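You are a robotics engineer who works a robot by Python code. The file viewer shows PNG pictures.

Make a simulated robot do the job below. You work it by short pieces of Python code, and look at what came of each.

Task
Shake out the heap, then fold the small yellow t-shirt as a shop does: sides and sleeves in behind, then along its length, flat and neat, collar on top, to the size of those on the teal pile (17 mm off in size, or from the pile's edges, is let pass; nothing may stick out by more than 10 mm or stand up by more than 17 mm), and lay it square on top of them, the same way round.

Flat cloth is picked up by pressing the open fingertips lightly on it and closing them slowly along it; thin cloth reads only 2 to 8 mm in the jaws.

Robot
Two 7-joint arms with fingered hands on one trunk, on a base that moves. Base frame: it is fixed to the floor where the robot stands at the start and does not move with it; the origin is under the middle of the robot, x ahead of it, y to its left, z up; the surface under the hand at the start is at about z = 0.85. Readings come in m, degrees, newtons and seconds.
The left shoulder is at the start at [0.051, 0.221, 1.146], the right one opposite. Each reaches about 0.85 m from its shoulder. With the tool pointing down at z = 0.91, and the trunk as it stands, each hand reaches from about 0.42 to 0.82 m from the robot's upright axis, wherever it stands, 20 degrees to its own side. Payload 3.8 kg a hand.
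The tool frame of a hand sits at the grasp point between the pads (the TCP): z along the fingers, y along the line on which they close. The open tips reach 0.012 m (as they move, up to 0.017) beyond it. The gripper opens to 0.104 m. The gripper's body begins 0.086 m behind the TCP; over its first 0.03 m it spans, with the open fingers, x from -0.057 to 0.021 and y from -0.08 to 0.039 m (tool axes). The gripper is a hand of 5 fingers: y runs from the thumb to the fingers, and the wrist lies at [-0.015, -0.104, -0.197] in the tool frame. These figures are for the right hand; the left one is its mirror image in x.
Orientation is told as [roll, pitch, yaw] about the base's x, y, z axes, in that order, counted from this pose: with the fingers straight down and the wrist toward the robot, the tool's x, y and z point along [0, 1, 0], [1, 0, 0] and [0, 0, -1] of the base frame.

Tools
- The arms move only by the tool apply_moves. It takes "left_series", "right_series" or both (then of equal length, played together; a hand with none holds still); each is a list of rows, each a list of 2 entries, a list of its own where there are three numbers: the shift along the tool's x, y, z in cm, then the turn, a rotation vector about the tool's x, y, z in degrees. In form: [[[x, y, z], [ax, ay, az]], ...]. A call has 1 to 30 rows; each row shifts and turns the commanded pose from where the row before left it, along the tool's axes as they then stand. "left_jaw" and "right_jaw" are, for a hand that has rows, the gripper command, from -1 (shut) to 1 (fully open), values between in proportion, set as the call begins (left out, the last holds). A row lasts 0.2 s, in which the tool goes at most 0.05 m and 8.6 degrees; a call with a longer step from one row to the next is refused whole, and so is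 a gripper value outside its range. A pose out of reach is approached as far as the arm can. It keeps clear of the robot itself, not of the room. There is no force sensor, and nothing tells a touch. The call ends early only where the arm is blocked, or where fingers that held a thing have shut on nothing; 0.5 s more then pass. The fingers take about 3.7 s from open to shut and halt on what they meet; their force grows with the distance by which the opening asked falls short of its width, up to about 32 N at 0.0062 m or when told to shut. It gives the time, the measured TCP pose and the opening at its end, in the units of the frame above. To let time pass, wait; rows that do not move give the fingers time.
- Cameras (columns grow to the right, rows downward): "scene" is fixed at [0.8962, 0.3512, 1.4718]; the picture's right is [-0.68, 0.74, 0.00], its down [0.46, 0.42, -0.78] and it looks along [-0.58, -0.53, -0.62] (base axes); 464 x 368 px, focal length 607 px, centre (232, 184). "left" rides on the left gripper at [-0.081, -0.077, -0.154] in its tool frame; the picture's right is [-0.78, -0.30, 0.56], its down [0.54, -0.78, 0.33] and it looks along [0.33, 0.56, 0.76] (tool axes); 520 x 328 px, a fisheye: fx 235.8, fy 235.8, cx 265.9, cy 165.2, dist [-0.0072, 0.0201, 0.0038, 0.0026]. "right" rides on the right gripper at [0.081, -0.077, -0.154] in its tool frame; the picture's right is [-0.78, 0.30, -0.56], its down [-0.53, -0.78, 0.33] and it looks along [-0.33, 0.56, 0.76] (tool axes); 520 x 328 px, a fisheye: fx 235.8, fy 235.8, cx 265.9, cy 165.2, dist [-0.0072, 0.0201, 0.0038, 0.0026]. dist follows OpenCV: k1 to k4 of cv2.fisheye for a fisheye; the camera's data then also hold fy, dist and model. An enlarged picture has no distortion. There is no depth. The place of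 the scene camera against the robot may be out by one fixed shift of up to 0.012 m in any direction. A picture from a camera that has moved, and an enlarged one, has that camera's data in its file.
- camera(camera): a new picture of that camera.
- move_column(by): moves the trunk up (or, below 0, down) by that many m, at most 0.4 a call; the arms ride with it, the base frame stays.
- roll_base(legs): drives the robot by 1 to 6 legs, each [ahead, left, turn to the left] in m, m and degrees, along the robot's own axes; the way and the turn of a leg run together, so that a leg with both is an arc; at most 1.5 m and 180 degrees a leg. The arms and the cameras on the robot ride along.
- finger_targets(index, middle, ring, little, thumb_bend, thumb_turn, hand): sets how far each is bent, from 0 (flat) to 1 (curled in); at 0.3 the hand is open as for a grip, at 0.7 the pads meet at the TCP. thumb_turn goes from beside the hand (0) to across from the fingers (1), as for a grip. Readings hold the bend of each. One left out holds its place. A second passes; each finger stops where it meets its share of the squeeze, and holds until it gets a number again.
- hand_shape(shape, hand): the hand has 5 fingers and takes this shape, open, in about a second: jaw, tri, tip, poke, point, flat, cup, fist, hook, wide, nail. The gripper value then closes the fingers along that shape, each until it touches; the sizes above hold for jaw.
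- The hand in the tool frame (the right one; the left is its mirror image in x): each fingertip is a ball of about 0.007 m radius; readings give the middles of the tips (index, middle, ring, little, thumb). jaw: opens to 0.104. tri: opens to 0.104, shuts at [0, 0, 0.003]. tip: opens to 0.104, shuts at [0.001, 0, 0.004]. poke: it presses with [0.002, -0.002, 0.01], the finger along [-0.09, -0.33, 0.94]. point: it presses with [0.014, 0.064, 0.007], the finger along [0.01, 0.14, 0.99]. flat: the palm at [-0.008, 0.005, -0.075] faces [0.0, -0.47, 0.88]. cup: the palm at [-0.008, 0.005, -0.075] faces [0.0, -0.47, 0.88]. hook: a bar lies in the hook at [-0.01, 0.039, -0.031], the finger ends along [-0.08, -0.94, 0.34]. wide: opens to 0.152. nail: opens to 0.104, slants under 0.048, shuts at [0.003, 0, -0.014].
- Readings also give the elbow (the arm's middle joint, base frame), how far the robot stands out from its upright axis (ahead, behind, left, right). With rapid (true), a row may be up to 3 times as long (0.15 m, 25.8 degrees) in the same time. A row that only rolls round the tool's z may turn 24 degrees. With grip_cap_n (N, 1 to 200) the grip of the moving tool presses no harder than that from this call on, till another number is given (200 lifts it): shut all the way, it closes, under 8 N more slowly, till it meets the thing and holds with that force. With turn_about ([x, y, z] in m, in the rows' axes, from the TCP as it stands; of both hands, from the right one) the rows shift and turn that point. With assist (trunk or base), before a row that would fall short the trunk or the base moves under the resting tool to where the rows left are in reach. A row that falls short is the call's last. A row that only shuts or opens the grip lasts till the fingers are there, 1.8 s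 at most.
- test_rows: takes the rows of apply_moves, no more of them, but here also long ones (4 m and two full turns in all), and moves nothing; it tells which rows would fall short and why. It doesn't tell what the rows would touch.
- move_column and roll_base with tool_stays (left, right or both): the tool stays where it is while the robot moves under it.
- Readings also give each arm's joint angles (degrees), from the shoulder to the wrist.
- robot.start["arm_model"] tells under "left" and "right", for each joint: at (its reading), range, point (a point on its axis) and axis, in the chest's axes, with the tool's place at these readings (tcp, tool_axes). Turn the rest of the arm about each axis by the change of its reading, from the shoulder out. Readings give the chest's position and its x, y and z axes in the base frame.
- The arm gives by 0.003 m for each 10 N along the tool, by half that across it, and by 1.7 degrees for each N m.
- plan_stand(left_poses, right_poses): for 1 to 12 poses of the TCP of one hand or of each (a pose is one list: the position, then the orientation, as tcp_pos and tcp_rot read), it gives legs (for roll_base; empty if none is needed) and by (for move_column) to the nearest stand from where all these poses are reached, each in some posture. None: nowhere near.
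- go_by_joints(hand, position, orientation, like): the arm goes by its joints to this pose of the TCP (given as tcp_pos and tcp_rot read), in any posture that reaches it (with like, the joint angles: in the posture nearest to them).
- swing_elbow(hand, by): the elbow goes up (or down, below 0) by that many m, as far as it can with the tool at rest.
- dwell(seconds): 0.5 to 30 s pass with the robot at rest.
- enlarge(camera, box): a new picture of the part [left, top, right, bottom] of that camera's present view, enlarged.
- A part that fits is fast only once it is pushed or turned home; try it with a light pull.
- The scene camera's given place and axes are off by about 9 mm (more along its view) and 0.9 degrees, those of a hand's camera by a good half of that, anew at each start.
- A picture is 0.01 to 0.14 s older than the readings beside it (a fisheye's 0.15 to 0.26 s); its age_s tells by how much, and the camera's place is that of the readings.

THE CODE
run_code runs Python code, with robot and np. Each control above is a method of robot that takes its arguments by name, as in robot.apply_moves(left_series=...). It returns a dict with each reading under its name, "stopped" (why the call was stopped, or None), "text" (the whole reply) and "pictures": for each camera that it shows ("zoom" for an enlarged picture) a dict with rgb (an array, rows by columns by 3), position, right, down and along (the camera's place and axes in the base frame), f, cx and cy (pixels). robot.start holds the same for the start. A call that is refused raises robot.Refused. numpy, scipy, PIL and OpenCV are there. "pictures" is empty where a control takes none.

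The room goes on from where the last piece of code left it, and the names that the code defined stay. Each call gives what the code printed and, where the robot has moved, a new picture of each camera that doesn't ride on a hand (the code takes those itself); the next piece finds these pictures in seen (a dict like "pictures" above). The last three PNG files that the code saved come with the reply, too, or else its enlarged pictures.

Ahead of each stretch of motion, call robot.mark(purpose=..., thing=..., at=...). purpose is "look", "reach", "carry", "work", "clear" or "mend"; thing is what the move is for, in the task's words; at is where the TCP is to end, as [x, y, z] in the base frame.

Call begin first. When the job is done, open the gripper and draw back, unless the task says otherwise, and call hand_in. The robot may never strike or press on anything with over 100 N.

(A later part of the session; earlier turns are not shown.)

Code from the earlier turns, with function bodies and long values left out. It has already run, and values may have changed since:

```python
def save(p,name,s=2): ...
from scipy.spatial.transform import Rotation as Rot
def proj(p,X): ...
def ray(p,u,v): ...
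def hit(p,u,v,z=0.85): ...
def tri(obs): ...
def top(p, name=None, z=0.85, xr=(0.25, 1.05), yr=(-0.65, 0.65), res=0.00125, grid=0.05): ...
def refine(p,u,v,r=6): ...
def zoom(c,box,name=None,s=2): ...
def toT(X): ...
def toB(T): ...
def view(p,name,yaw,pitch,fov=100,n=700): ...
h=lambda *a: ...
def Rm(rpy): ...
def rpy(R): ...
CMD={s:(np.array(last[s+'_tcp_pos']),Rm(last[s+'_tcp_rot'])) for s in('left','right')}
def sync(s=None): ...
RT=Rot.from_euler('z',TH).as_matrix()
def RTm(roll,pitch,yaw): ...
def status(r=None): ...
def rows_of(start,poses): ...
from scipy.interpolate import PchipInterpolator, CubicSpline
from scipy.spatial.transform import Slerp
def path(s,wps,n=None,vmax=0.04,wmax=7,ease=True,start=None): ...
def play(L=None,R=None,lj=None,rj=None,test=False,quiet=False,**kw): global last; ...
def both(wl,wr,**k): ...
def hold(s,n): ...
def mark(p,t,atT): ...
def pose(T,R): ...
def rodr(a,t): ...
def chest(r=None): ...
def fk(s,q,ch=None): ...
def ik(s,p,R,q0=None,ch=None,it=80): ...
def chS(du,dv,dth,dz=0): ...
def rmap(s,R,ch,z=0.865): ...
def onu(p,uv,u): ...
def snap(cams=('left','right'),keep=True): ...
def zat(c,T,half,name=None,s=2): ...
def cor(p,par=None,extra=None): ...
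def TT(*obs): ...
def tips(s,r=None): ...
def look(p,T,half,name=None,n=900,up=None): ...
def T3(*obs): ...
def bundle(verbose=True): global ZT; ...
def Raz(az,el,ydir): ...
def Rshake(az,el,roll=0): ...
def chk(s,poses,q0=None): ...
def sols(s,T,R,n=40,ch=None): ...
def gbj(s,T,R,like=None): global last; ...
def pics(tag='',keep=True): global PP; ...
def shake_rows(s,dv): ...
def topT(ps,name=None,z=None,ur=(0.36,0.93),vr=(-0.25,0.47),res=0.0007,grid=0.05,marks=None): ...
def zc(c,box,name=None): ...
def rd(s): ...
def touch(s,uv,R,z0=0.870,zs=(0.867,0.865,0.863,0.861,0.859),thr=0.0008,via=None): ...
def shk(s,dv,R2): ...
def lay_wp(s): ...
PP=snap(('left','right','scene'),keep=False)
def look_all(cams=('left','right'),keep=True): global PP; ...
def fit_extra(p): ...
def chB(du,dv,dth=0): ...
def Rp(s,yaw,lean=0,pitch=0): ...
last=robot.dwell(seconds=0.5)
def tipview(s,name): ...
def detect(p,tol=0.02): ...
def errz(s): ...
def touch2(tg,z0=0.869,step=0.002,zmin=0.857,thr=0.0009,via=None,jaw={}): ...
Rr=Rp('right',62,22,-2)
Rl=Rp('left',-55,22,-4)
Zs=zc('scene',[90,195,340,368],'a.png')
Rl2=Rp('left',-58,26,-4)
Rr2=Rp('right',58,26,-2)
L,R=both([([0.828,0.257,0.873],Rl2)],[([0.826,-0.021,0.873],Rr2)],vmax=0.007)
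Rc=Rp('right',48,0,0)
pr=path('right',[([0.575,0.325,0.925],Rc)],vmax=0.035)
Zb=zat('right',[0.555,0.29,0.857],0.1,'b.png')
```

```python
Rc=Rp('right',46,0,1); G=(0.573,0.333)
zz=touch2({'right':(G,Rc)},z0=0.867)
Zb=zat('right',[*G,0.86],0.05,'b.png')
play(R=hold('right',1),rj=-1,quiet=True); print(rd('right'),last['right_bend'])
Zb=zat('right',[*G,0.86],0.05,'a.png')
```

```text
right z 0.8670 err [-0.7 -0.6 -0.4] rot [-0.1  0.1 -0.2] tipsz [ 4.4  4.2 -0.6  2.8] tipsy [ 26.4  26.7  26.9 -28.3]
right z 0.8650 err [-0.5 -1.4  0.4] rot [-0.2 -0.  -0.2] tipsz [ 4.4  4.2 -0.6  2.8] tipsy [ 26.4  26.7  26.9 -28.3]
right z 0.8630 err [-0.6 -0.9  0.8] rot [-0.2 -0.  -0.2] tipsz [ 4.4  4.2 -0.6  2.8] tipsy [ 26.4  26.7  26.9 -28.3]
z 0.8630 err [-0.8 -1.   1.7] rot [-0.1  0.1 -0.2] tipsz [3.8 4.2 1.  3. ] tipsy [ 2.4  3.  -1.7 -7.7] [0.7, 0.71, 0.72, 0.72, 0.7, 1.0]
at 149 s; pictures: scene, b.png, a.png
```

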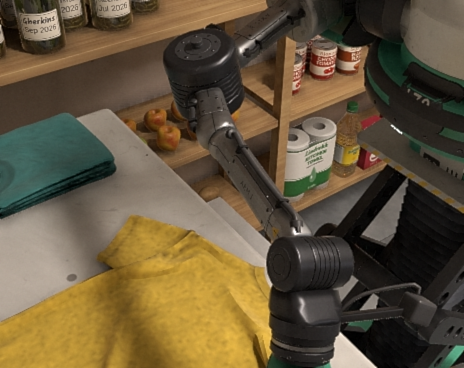

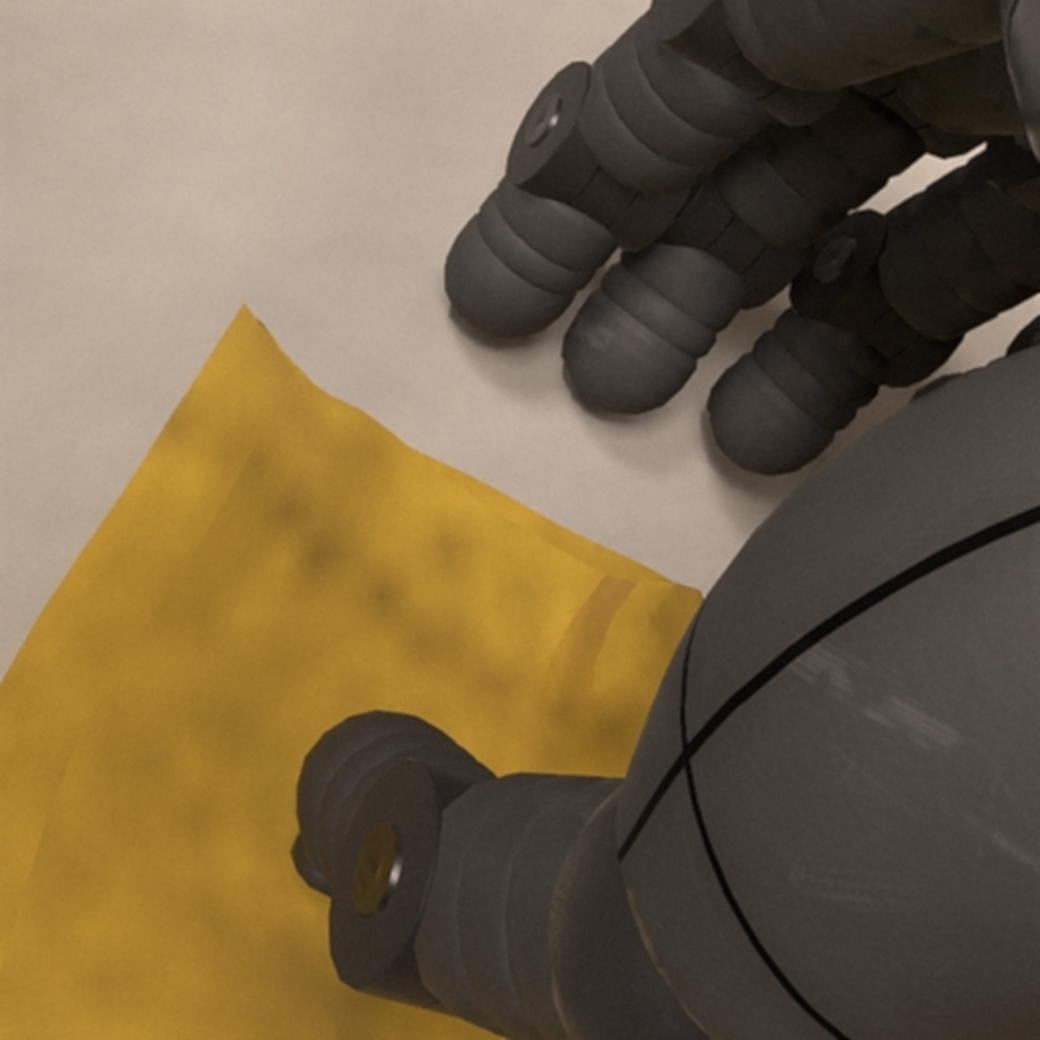

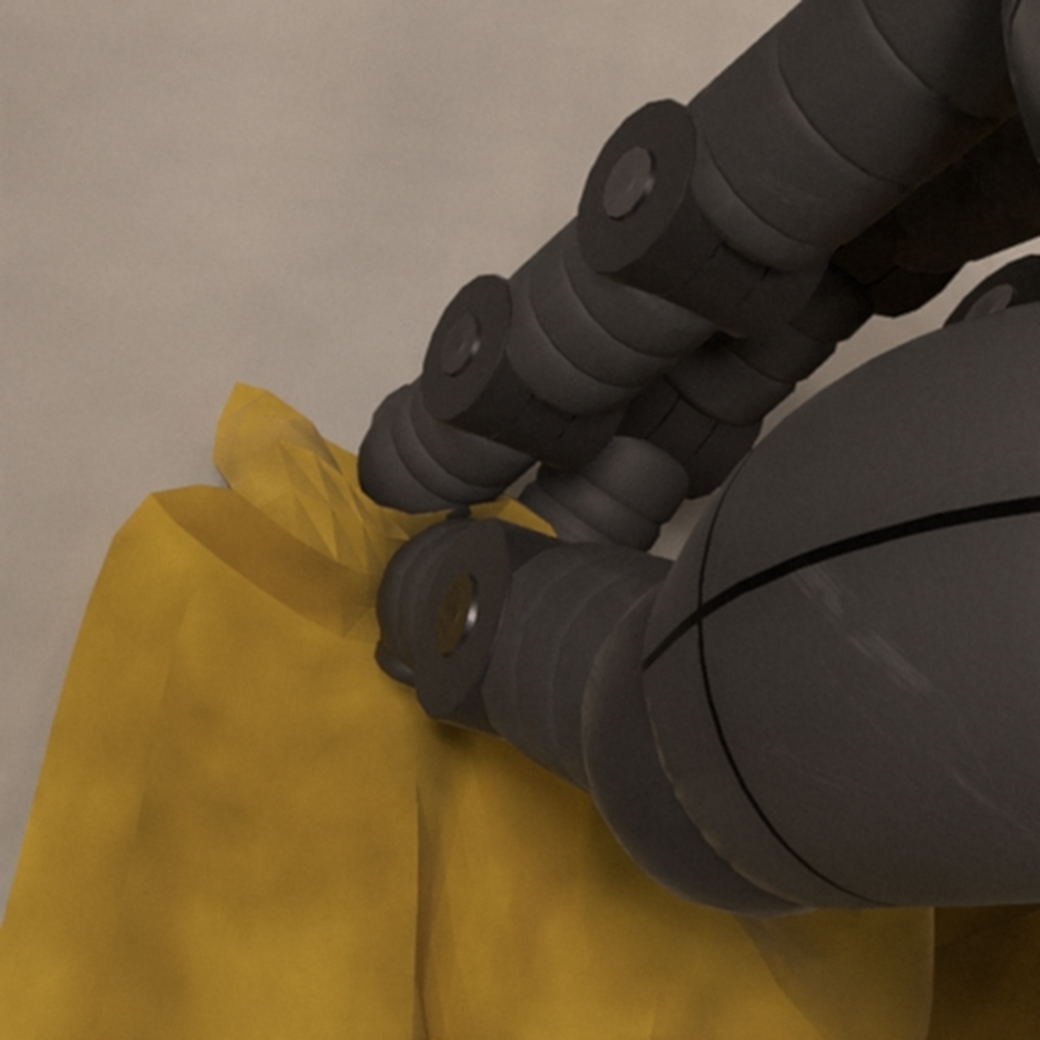

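```python
def timed(s,wps,n,start=None):
    """waypoints at equal steps of time, eased at both ends"""
    p0,Ra=start or CMD[s]; ps=np.array([p0]+[toB(w[0]) for w in wps]); Rs=[Ra]
    for w in wps: Rs.append(w[1] if w[1] is not None else Rs[-1])
    t=np.linspace(0,1,len(ps)); f=PchipInterpolator(t,ps); sl=Slerp(t,Rot.from_matrix(np.array(Rs)))
    g=np.linspace(0,1,401); v=np.minimum(1,np.minimum(g,1-g)/0.12+0.25); c=np.r_[0,np.cumsum((v[1:]+v[:-1])/2)]
    x=np.clip(np.interp(np.arange(1,n+1)/n,g,c/c[-1]),0,1)
    return [(f(a),sl(a).as_matrix()) for a in x]
wl=[([0.828,0.254,0.882],Rp('left',-58,26,-4)),([0.828,0.236,0.903],Rp('left',-60,27,0)),([0.827,0.203,0.918],Rp('left',-63,28,8)),([0.827,0.178,0.908],Rp('left',-66,29,16)),([0.827,0.172,0.884],Rp('left',-68,30,22))]
wr=[([0.572,0.318,0.90],Rp('right',48,0,0)),([0.570,0.268,0.955],Rp('right',54,0,-6)),([0.568,0.205,0.982],Rp('right',60,0,-14)),([0.568,0.148,0.95],Rp('right',66,0,-24)),([0.570,0.105,0.885],Rp('right',70,0,-32))]
L=timed('left',wl,24); R=timed('right',wr,24)
print(np.round([np.linalg.norm(a[0]-b[0]) for a,b in zip(L,R)],3))
play(L,R,test=True); chk('left',L); chk('right',R)
```

```text
[0.266 0.266 0.265 0.265 0.265 0.264 0.264 0.264 0.265 0.265 0.266 0.266
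 0.267 0.267 0.267 0.266 0.265 0.264 0.264 0.264 0.264 0.264 0.265 0.266]
left hand would fall short: row 21, 24 (row 21: the arm is stretched; short by 0.005 m and 1.0 degrees; the last pose is in reach with the trunk moved by -0.05 m; with assist the robot looks for a place from which the rows are in reach)
left fingertips at the last pose, as now bent (base frame): [[0.843, 0.01, 0.873], [0.858, 0.02, 0.887], [0.87, 0.017, 0.897], [0.879, 0.01, 0.913], [0.845, 0.021, 0.883]]
right fingertips at the last pose, as now bent (base frame): [[0.577, 0.005, 0.883], [0.593, -0.006, 0.883], [0.603, -0.017, 0.885], [0.614, -0.029, 0.896], [0.579, -0.006, 0.879]]
left worst 0.0085 q [ 90.  -8. -75.  16.  67. -56. -58.] elbow [0.41 0.27 1.11] min v 0.26
right worst 0.0002 q [ 60.  53. -70. 107. 112. -25. -50.] elbow [ 0.29 -0.32  1.03] min v -0.32
at 150 s; pictures: scene
```

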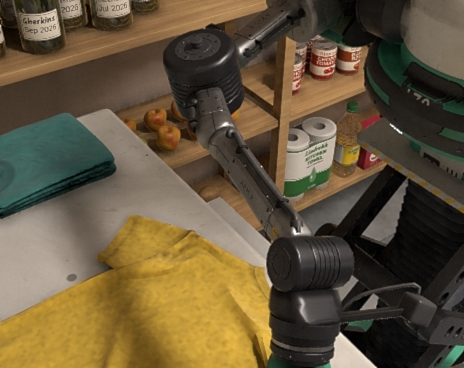

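```python
def Ru(a): return RT@Rot.from_euler('x',a,degrees=True).as_matrix()@RT.T
def Rv(a): return RT@Rot.from_euler('y',a,degrees=True).as_matrix()@RT.T
def Rw(a): return Rot.from_euler('z',a,degrees=True).as_matrix()
B=CMD['left'][1]
wl=[([0.828,0.254,0.882],B),([0.828,0.236,0.903],Rv(-2)@Ru(5)@B),([0.827,0.203,0.918],Rv(-4)@Ru(12)@B),([0.827,0.178,0.908],Rv(-6)@Ru(19)@B),([0.827,0.172,0.884],Rv(-8)@Ru(24)@B)]
L=timed('left',wl,24)
play(L,R,test=True); chk('left',L)
```

```text
every row is in reach
left fingertips at the last pose, as now bent (base frame): [[0.847, 0.01, 0.874], [0.856, 0.022, 0.891], [0.865, 0.022, 0.904], [0.869, 0.017, 0.923], [0.845, 0.021, 0.883]]
right fingertips at the last pose, as now bent (base frame): [[0.577, 0.005, 0.883], [0.593, -0.006, 0.883], [0.603, -0.017, 0.885], [0.614, -0.029, 0.896], [0.579, -0.006, 0.879]]
left worst 0.0002 q [ 83.   8. -79.  50.  38. -51. -20.] elbow [0.41 0.35 1.08] min v 0.35
at 150 s; pictures: scene
```

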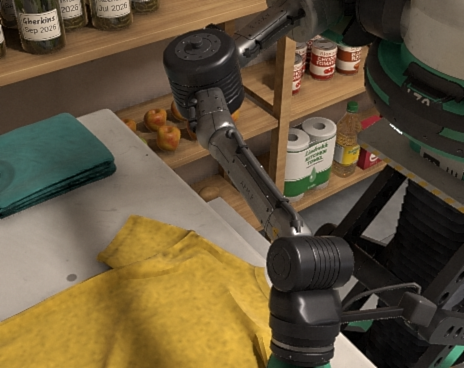

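```python
p,Q=L[-1]; print('cam',np.round(toT(p+Q@np.array([-0.081,-0.077,-0.154])),3),'knuckle',np.round(toT(p+Q@np.array([-0.012,0.035,-0.04])),3))
mark('work','fold the left side and sleeve in',[0.57,0.105,0.885])
play(L[:14],R[:14])
Zs=zc('scene',[60,170,340,368],'a.png'); PP=snap(keep=False); save(PP['left'],'b.png'); save(PP['right'],'c.png')
```

```text
cam [0.653 0.13  0.948] knuckle [0.819 0.119 0.896]
left T [0.8285 0.2054 0.9187] rotT [ 35.3   3.6 -57.4] err [1.4 0.8 0.8] w 0.0 q [83.5, 17.2, -71.3, 56.5, 53.1, -50.2, -28.4] elb [0.41 0.4  1.08]
right T [0.5679 0.2068 0.9823] rotT [  0.1 -13.5  59.5] err [-0.2 -1.4  0.4] w 0.0 q [87.8, 32.4, -78.2, 108.1, 68.8, -49.9, 19.1] elb [ 0.39 -0.23  1.1 ]
t 153.5 stopped None
at 154 s; pictures: scene, a.png, b.png, c.png
```

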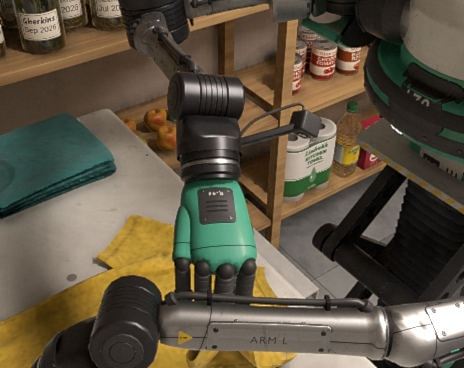

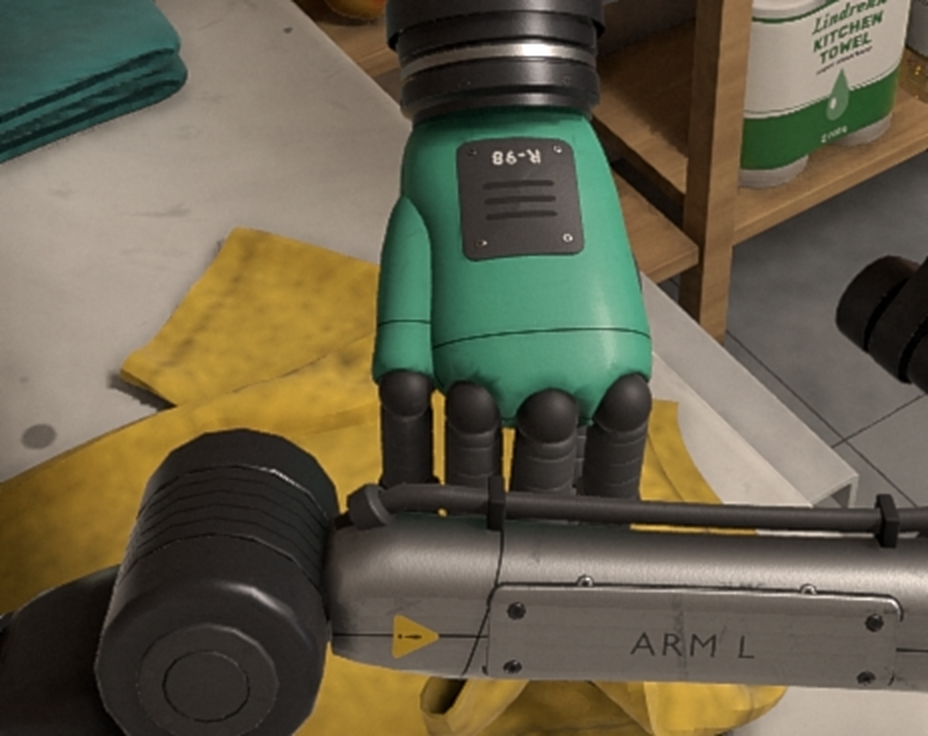

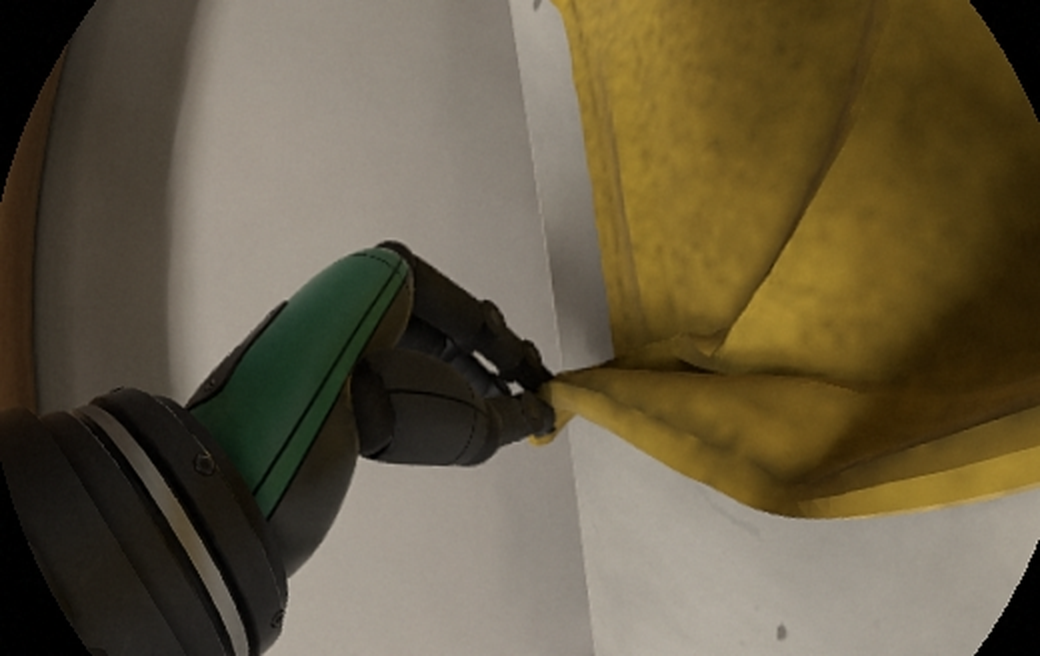

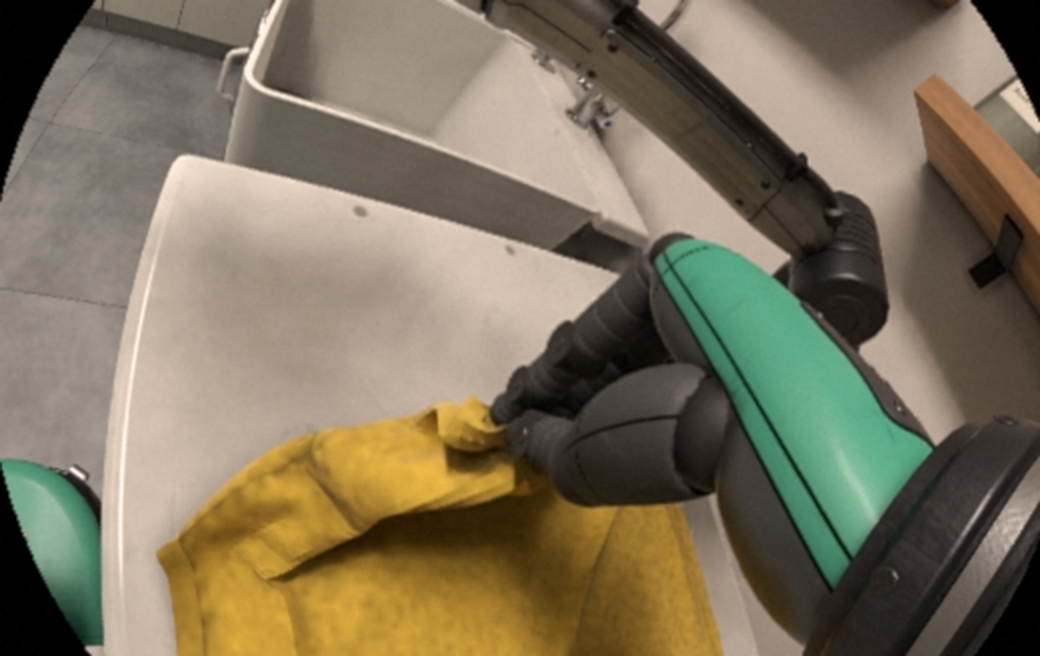

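```python
B2=CMD['left'][1]
wl=[([0.829,0.18,0.917],Ru(2)@B2),([0.83,0.16,0.905],Ru(4)@B2)]
wr=[([0.567,0.145,0.955],Rp('right',62,0,-22)),([0.566,0.10,0.905],Rp('right',64,0,-30))]
L=timed('left',wl,10); R=timed('right',wr,10)
p,Q=L[-1]; cam=p+Q@np.array([-0.081,-0.077,-0.154]); p2,Q2=R[-1]
print('cam',np.round(toT(cam),3),[round(float(np.linalg.norm(p2+Q2@np.array(x)-cam)),3) for x in[(-0.05,0.03,-0.04),(-0.055,0.02,-0.09),(-0.05,-0.04,-0.12)]])
play(L,R,test=True); play(L,R)
Zs=zc('scene',[60,170,340,368],'a.png'); PP=snap(keep=False); save(PP['left'],'b.png'); save(PP['right'],'c.png')
```

```text
cam [0.66  0.132 0.987] [0.074, 0.099, 0.166]
every row is in reach
left fingertips at the last pose, as now bent (base frame): [[0.847, -0.004, 0.896], [0.857, 0.01, 0.91], [0.867, 0.011, 0.923], [0.873, 0.009, 0.941], [0.846, 0.008, 0.903]]
right fingertips at the last pose, as now bent (base frame): [[0.571, 0.0, 0.903], [0.588, -0.01, 0.902], [0.597, -0.024, 0.905], [0.606, -0.036, 0.916], [0.575, -0.009, 0.902]]
left T [0.8304 0.1604 0.9053] rotT [ 37.5   6.9 -57.3] err [0.4 0.4 0.3] w 0.0 q [84.7, 7.8, -73.6, 47.9, 48.6, -50.6, -26.6] elb [0.42 0.35 1.08]
right T [0.5663 0.0986 0.9053] rotT [  0.  -30.2  64. ] err [ 0.3 -1.4  0.3] w 0.0 q [69.0, 57.8, -77.8, 114.6, 93.9, -19.3, -25.0] elb [ 0.29 -0.33  1.06]
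t 156.2 stopped None
at 156 s; pictures: scene, a.png, b.png, c.png
```

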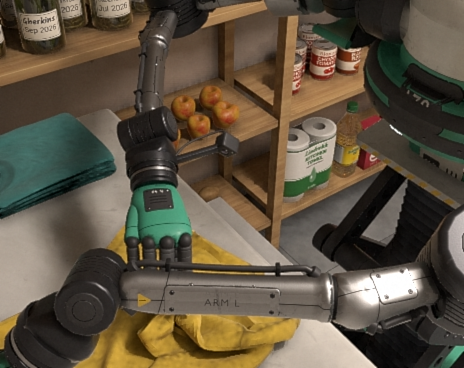

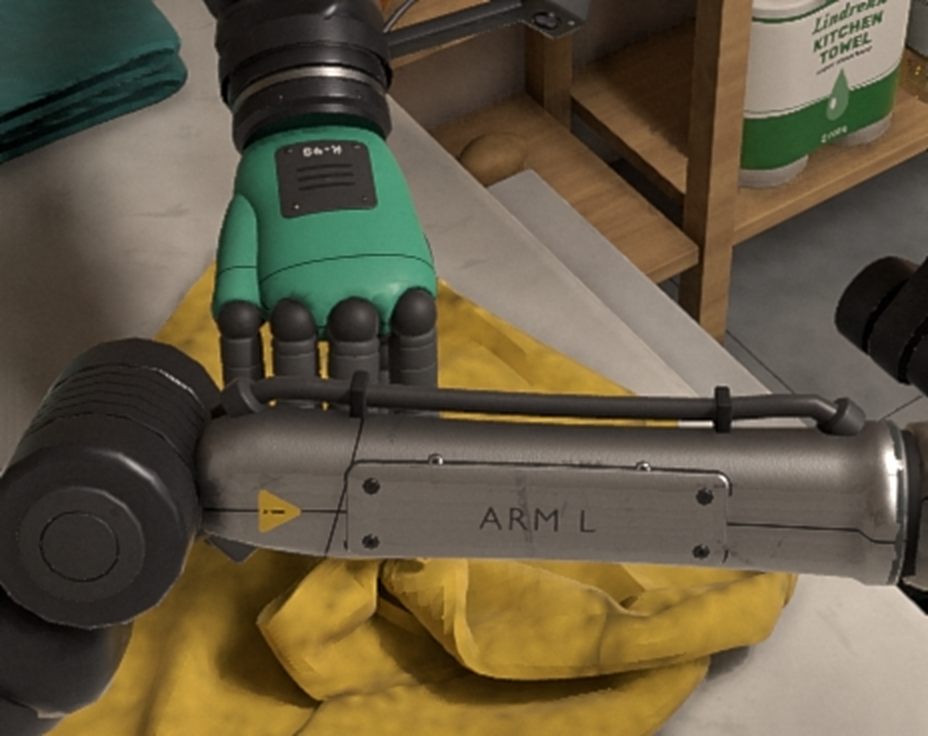

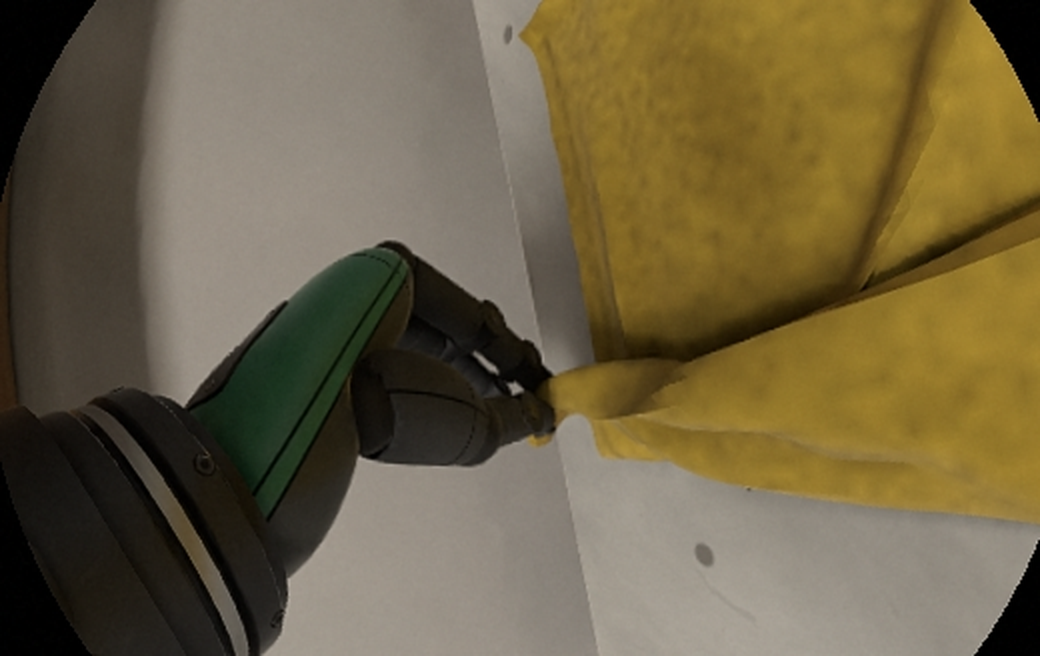

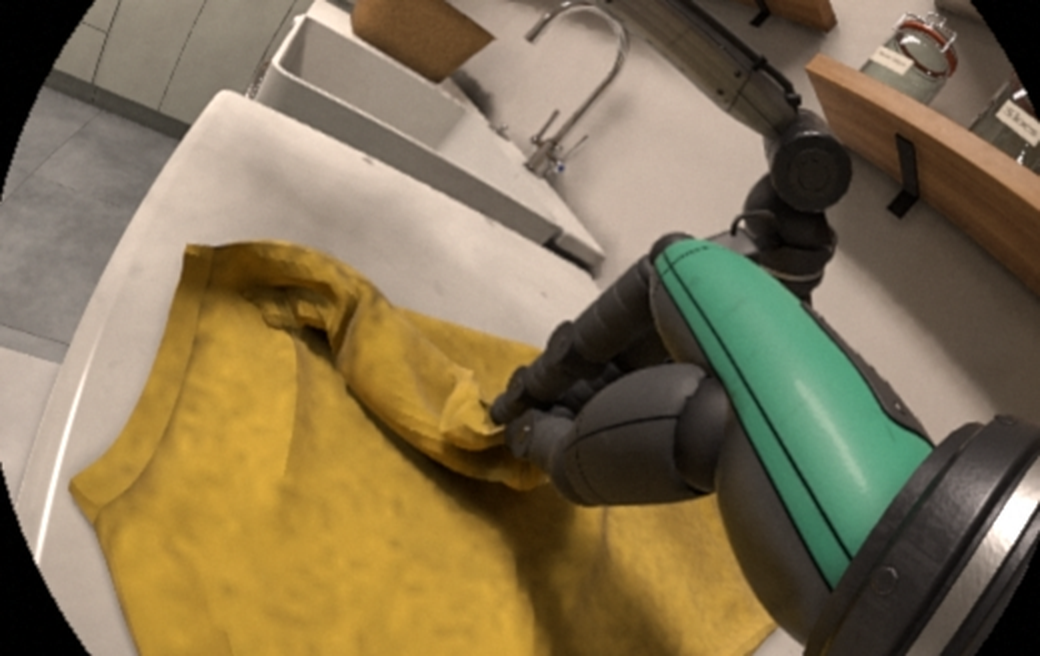

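```python
Zb=zc('right',[70,100,290,270],'a.png'); Za=zc('left',[260,130,520,328],'b.png'); Zs=zc('scene',[100,290,320,368])
topT([Zs,Za,PP['left']],'c.png',ur=(0.4,0.88),vr=(-0.06,0.36),res=0.0005,grid=0.02)
```

```text
at 156 s; pictures: a.png, b.png, c.png
```

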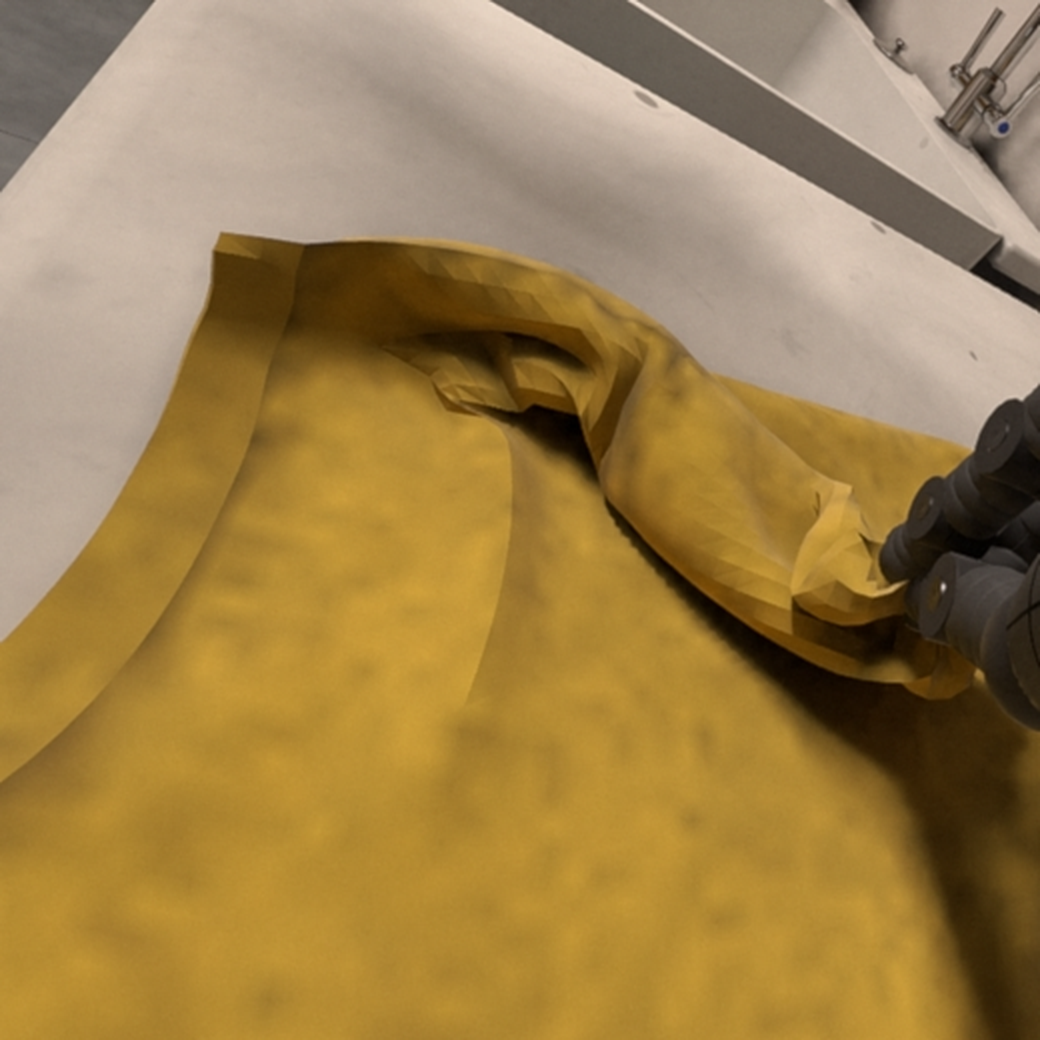

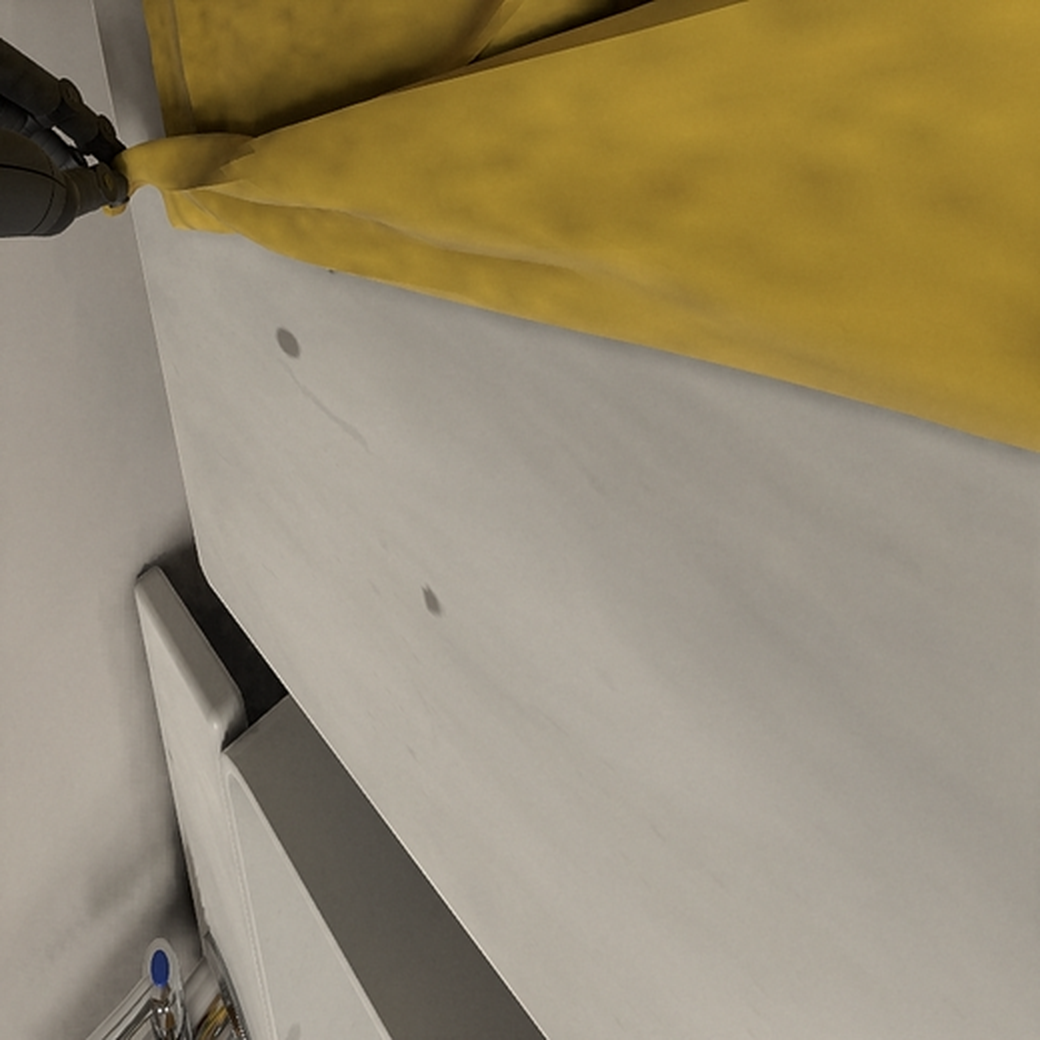

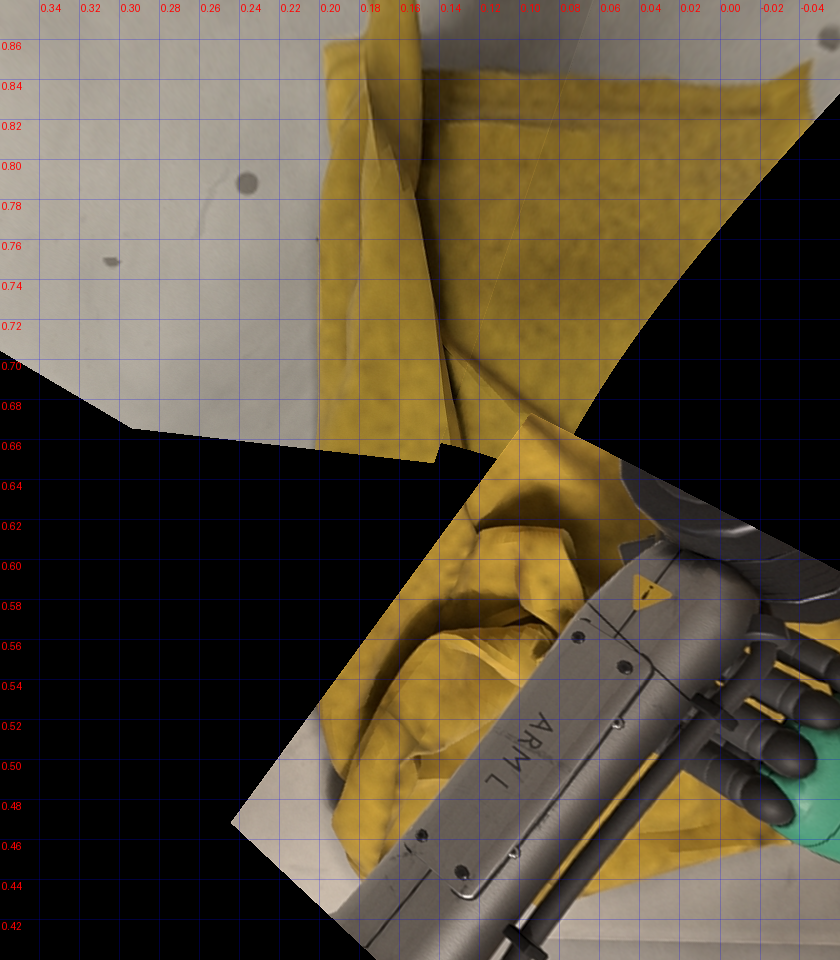

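```python
for yw,pt in[(125,-25),(115,-28),(105,-30)]:
    R=path('right',[([0.562,0.092,0.90],Rp('right',(64+yw)/2,0,-30)),([0.56,0.09,0.89],Rp('right',yw,0,pt))],wmax=6)
    play(R=R,test=True); chk('right',R)
```

```text
every row is in reach
right fingertips at the last pose, as now bent (base frame): [[0.559, -0.015, 0.887], [0.578, -0.005, 0.887], [0.593, -0.005, 0.89], [0.608, -0.001, 0.901], [0.569, -0.016, 0.887]]
right worst 0.0002 q [ 74.  26. -69.  63. 129. -91. -92.] elbow [ 0.39 -0.2   1.04] min v -0.33
every row is in reach
right fingertips at the last pose, as now bent (base frame): [[0.559, -0.014, 0.887], [0.579, -0.007, 0.887], [0.594, -0.009, 0.89], [0.61, -0.009, 0.901], [0.569, -0.017, 0.887]]
right worst 0.0002 q [ 70.  33. -67.  72. 130. -81. -87.] elbow [ 0.37 -0.23  1.03] min v -0.33
every row is in reach
right fingertips at the last pose, as now bent (base frame): [[0.56, -0.012, 0.888], [0.581, -0.009, 0.887], [0.595, -0.014, 0.89], [0.61, -0.017, 0.901], [0.569, -0.017, 0.887]]
right worst 0.0002 q [ 66.  39. -65.  81. 131. -70. -82.] elbow [ 0.34 -0.26  1.03] min v -0.33
at 156 s; pictures: scene
```

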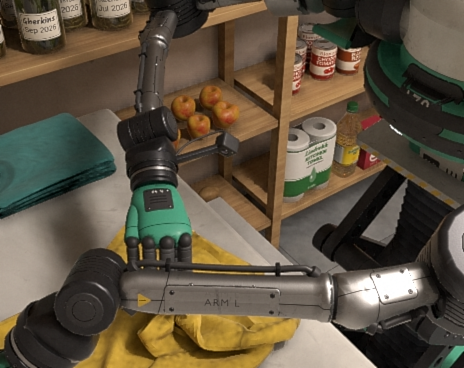

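```python
play(L=path('left',[([0.829,0.157,0.881],None)],vmax=0.008)); print(rd('left'))
look_all(('left',),keep=False); Za=zat('left',[0.80,0.17,0.865],0.07,'b.png'); Za['extra']=PP['left']['extra']
topT([Za,PP['left']],'a.png',ur=(0.64,0.90),vr=(0.04,0.32),res=0.0003,grid=0.02)
```

```text
left T [0.8296 0.1572 0.8813] rotT [ 37.5   6.9 -57.3] err [0.6 0.2 0.3] w 0.0 q [82.7, 6.5, -74.1, 45.9, 47.2, -48.2, -26.2] elb [0.42 0.35 1.07]
right T [0.5662 0.0987 0.9052] rotT [  0.1 -30.1  64. ] err [ 0.2 -1.3  0.2] w 0.0 q [69.1, 57.8, -77.8, 114.6, 93.7, -19.4, -24.8] elb [ 0.29 -0.33  1.06]
t 157.7 stopped None
z 0.8810 err [0.6 0.2 0.3] rot [-0.1 -0.1 -0.2] tipsz [4.8 4.3 0.1 2.6] tipsy [ 9.9 -1.3  0.5 -3.2]
left E [-0.2  7.3 -1.3] [-0.12  0.01  0.03]
at 158 s; pictures: scene, b.png, a.png
```

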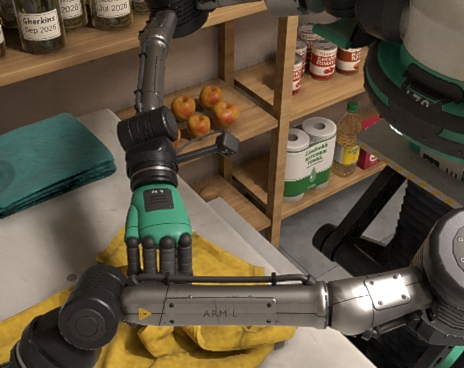

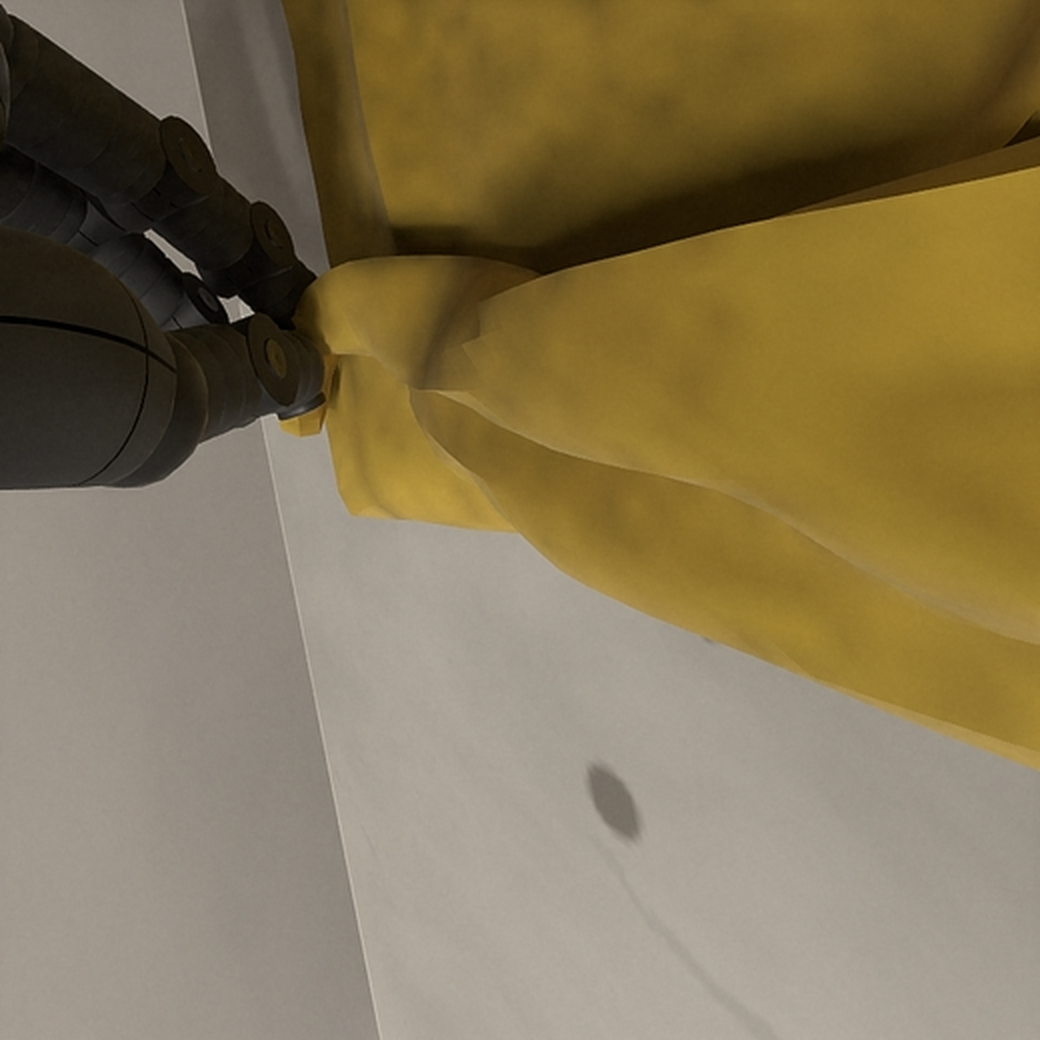

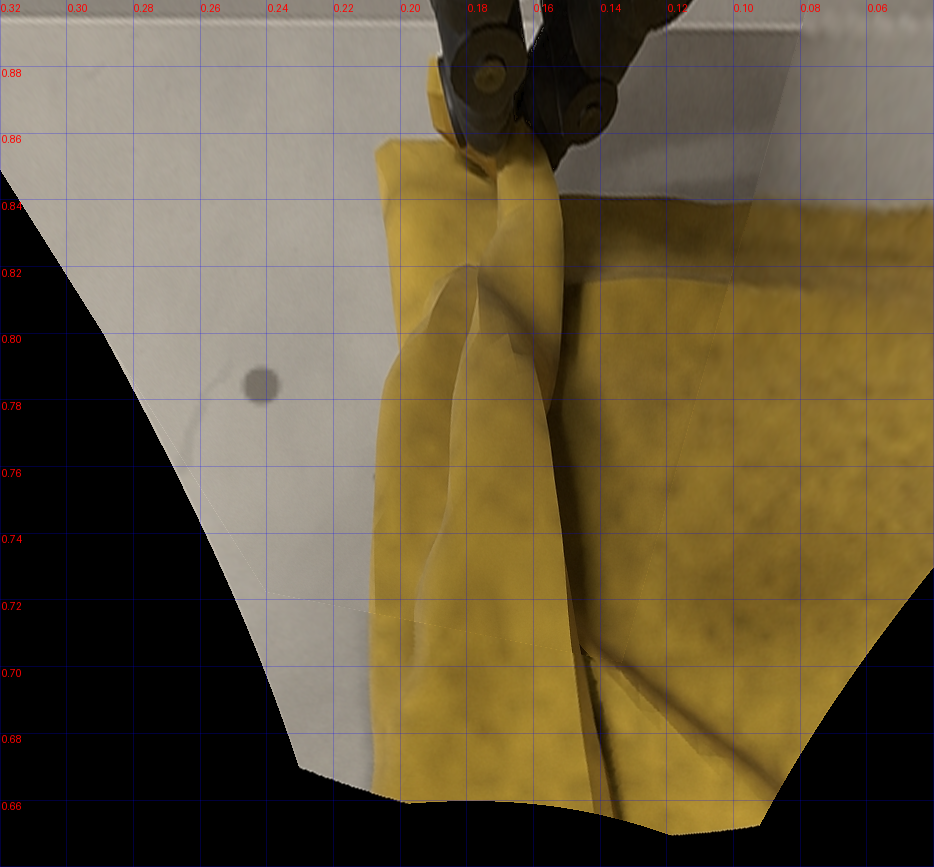

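```python
Q=CMD['left'][1]
pl=[(toB([0.830,0.156,0.881]),Q),(toB([0.831,0.153,0.881]),Q),(toB([0.832,0.148,0.881]),Q),(toB([0.833,0.14,0.881]),Q),(toB([0.833,0.131,0.882]),Q),(toB([0.833,0.123,0.883]),Q),(toB([0.832,0.119,0.888]),Q)]
pl+=path('left',[([0.825,0.135,0.925],Q),([0.77,0.29,0.99],Rp('left',-62,15,-5))],vmax=0.03,start=pl[-1])
print(min(np.linalg.norm(p+Q_@np.array([-0.081,-0.077,-0.154])-(CMD['right'][0]+CMD['right'][1]@np.array([-0.05,0.03,-0.05]))) for p,Q_ in pl))
play(L=pl,test=True)
```

```text
0.05275337798058935
every row is in reach
left fingertips at the last pose, as now bent (base frame): [[0.809, 0.132, 0.985], [0.823, 0.149, 0.99], [0.837, 0.153, 0.998], [0.848, 0.155, 1.013], [0.81, 0.146, 0.987]]
at 158 s; pictures: scene
```

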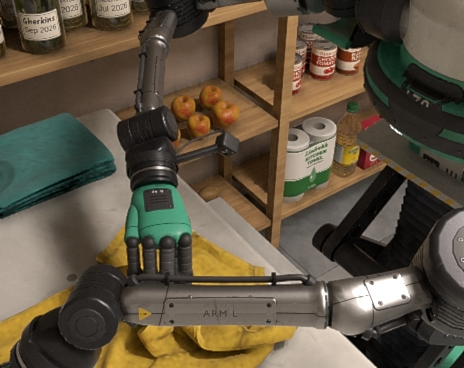

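```python
vs=[0.156,0.153,0.148,0.14,0.131,0.123,0.119]; zs=[0.881,0.881,0.881,0.881,0.881,0.882,0.887]
pl=[(toB([0.830+0.0004*i,v,z]),Ru(-1.7*i)@Q) for i,(v,z) in enumerate(zip(vs,zs))]
pl+=path('left',[([0.825,0.14,0.925],Ru(-14)@Q),([0.74,0.32,0.99],Rp('left',-75,10,-8))],vmax=0.03,start=pl[-1])
mark('clear','left hem corner of the yellow t-shirt',[0.74,0.32,0.99])
play(L=pl,lj=-0.45)
mark('work','fold the left sleeve in',[0.56,0.09,0.89])
R=path('right',[([0.562,0.092,0.90],Rp('right',95,0,-30)),([0.56,0.088,0.888],Rp('right',125,0,-25))],wmax=6)
play(R=R)
look_all(('left','right','scene'),keep=False); save(PP['left'],'a.png'); Zb=zat('right',[0.53,0.13,0.865],0.11,'b.png'); Zs=zc('scene',[100,220,320,368],'c.png')
```

```text
left T [0.7407 0.3206 0.9902] rotT [ 10.   -8.  -75.1] err [0.7 0.6 0.2] w 0.0295 q [80.5, 36.5, -50.0, 60.2, 96.4, -75.7, -62.4] elb [0.37 0.5  1.09]
right T [0.5662 0.0986 0.9051] rotT [  0.1 -30.1  64. ] err [ 0.2 -1.4  0.1] w 0.0 q [69.0, 57.7, -77.8, 114.4, 93.9, -19.4, -25.1] elb [ 0.29 -0.33  1.06]
t 162.0 stopped None
left T [0.7411 0.3207 0.991 ] rotT [ 10.   -7.9 -75.1] err [1.1 0.7 1. ] w 0.0295 q [80.7, 36.4, -50.1, 60.2, 96.3, -75.8, -62.3] elb [0.37 0.5  1.09]
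right T [0.5599 0.0867 0.8887] rotT [ -0.2 -25.2 125. ] err [-0.1 -1.3  0.7] w 0.0 q [73.7, 26.5, -68.5, 63.3, 128.3, -91.1, -92.3] elb [ 0.38 -0.21  1.04]
t 165.3 stopped None
left DEG [ 3.   1.4 -0.4] [-0.12  0.2   0.02]
right  [0. 0. 0.] [0. 0. 0.]
scene  [0. 0. 0.] [0. 0. 0.]
at 167 s; pictures: scene, a.png, b.png, c.png
```

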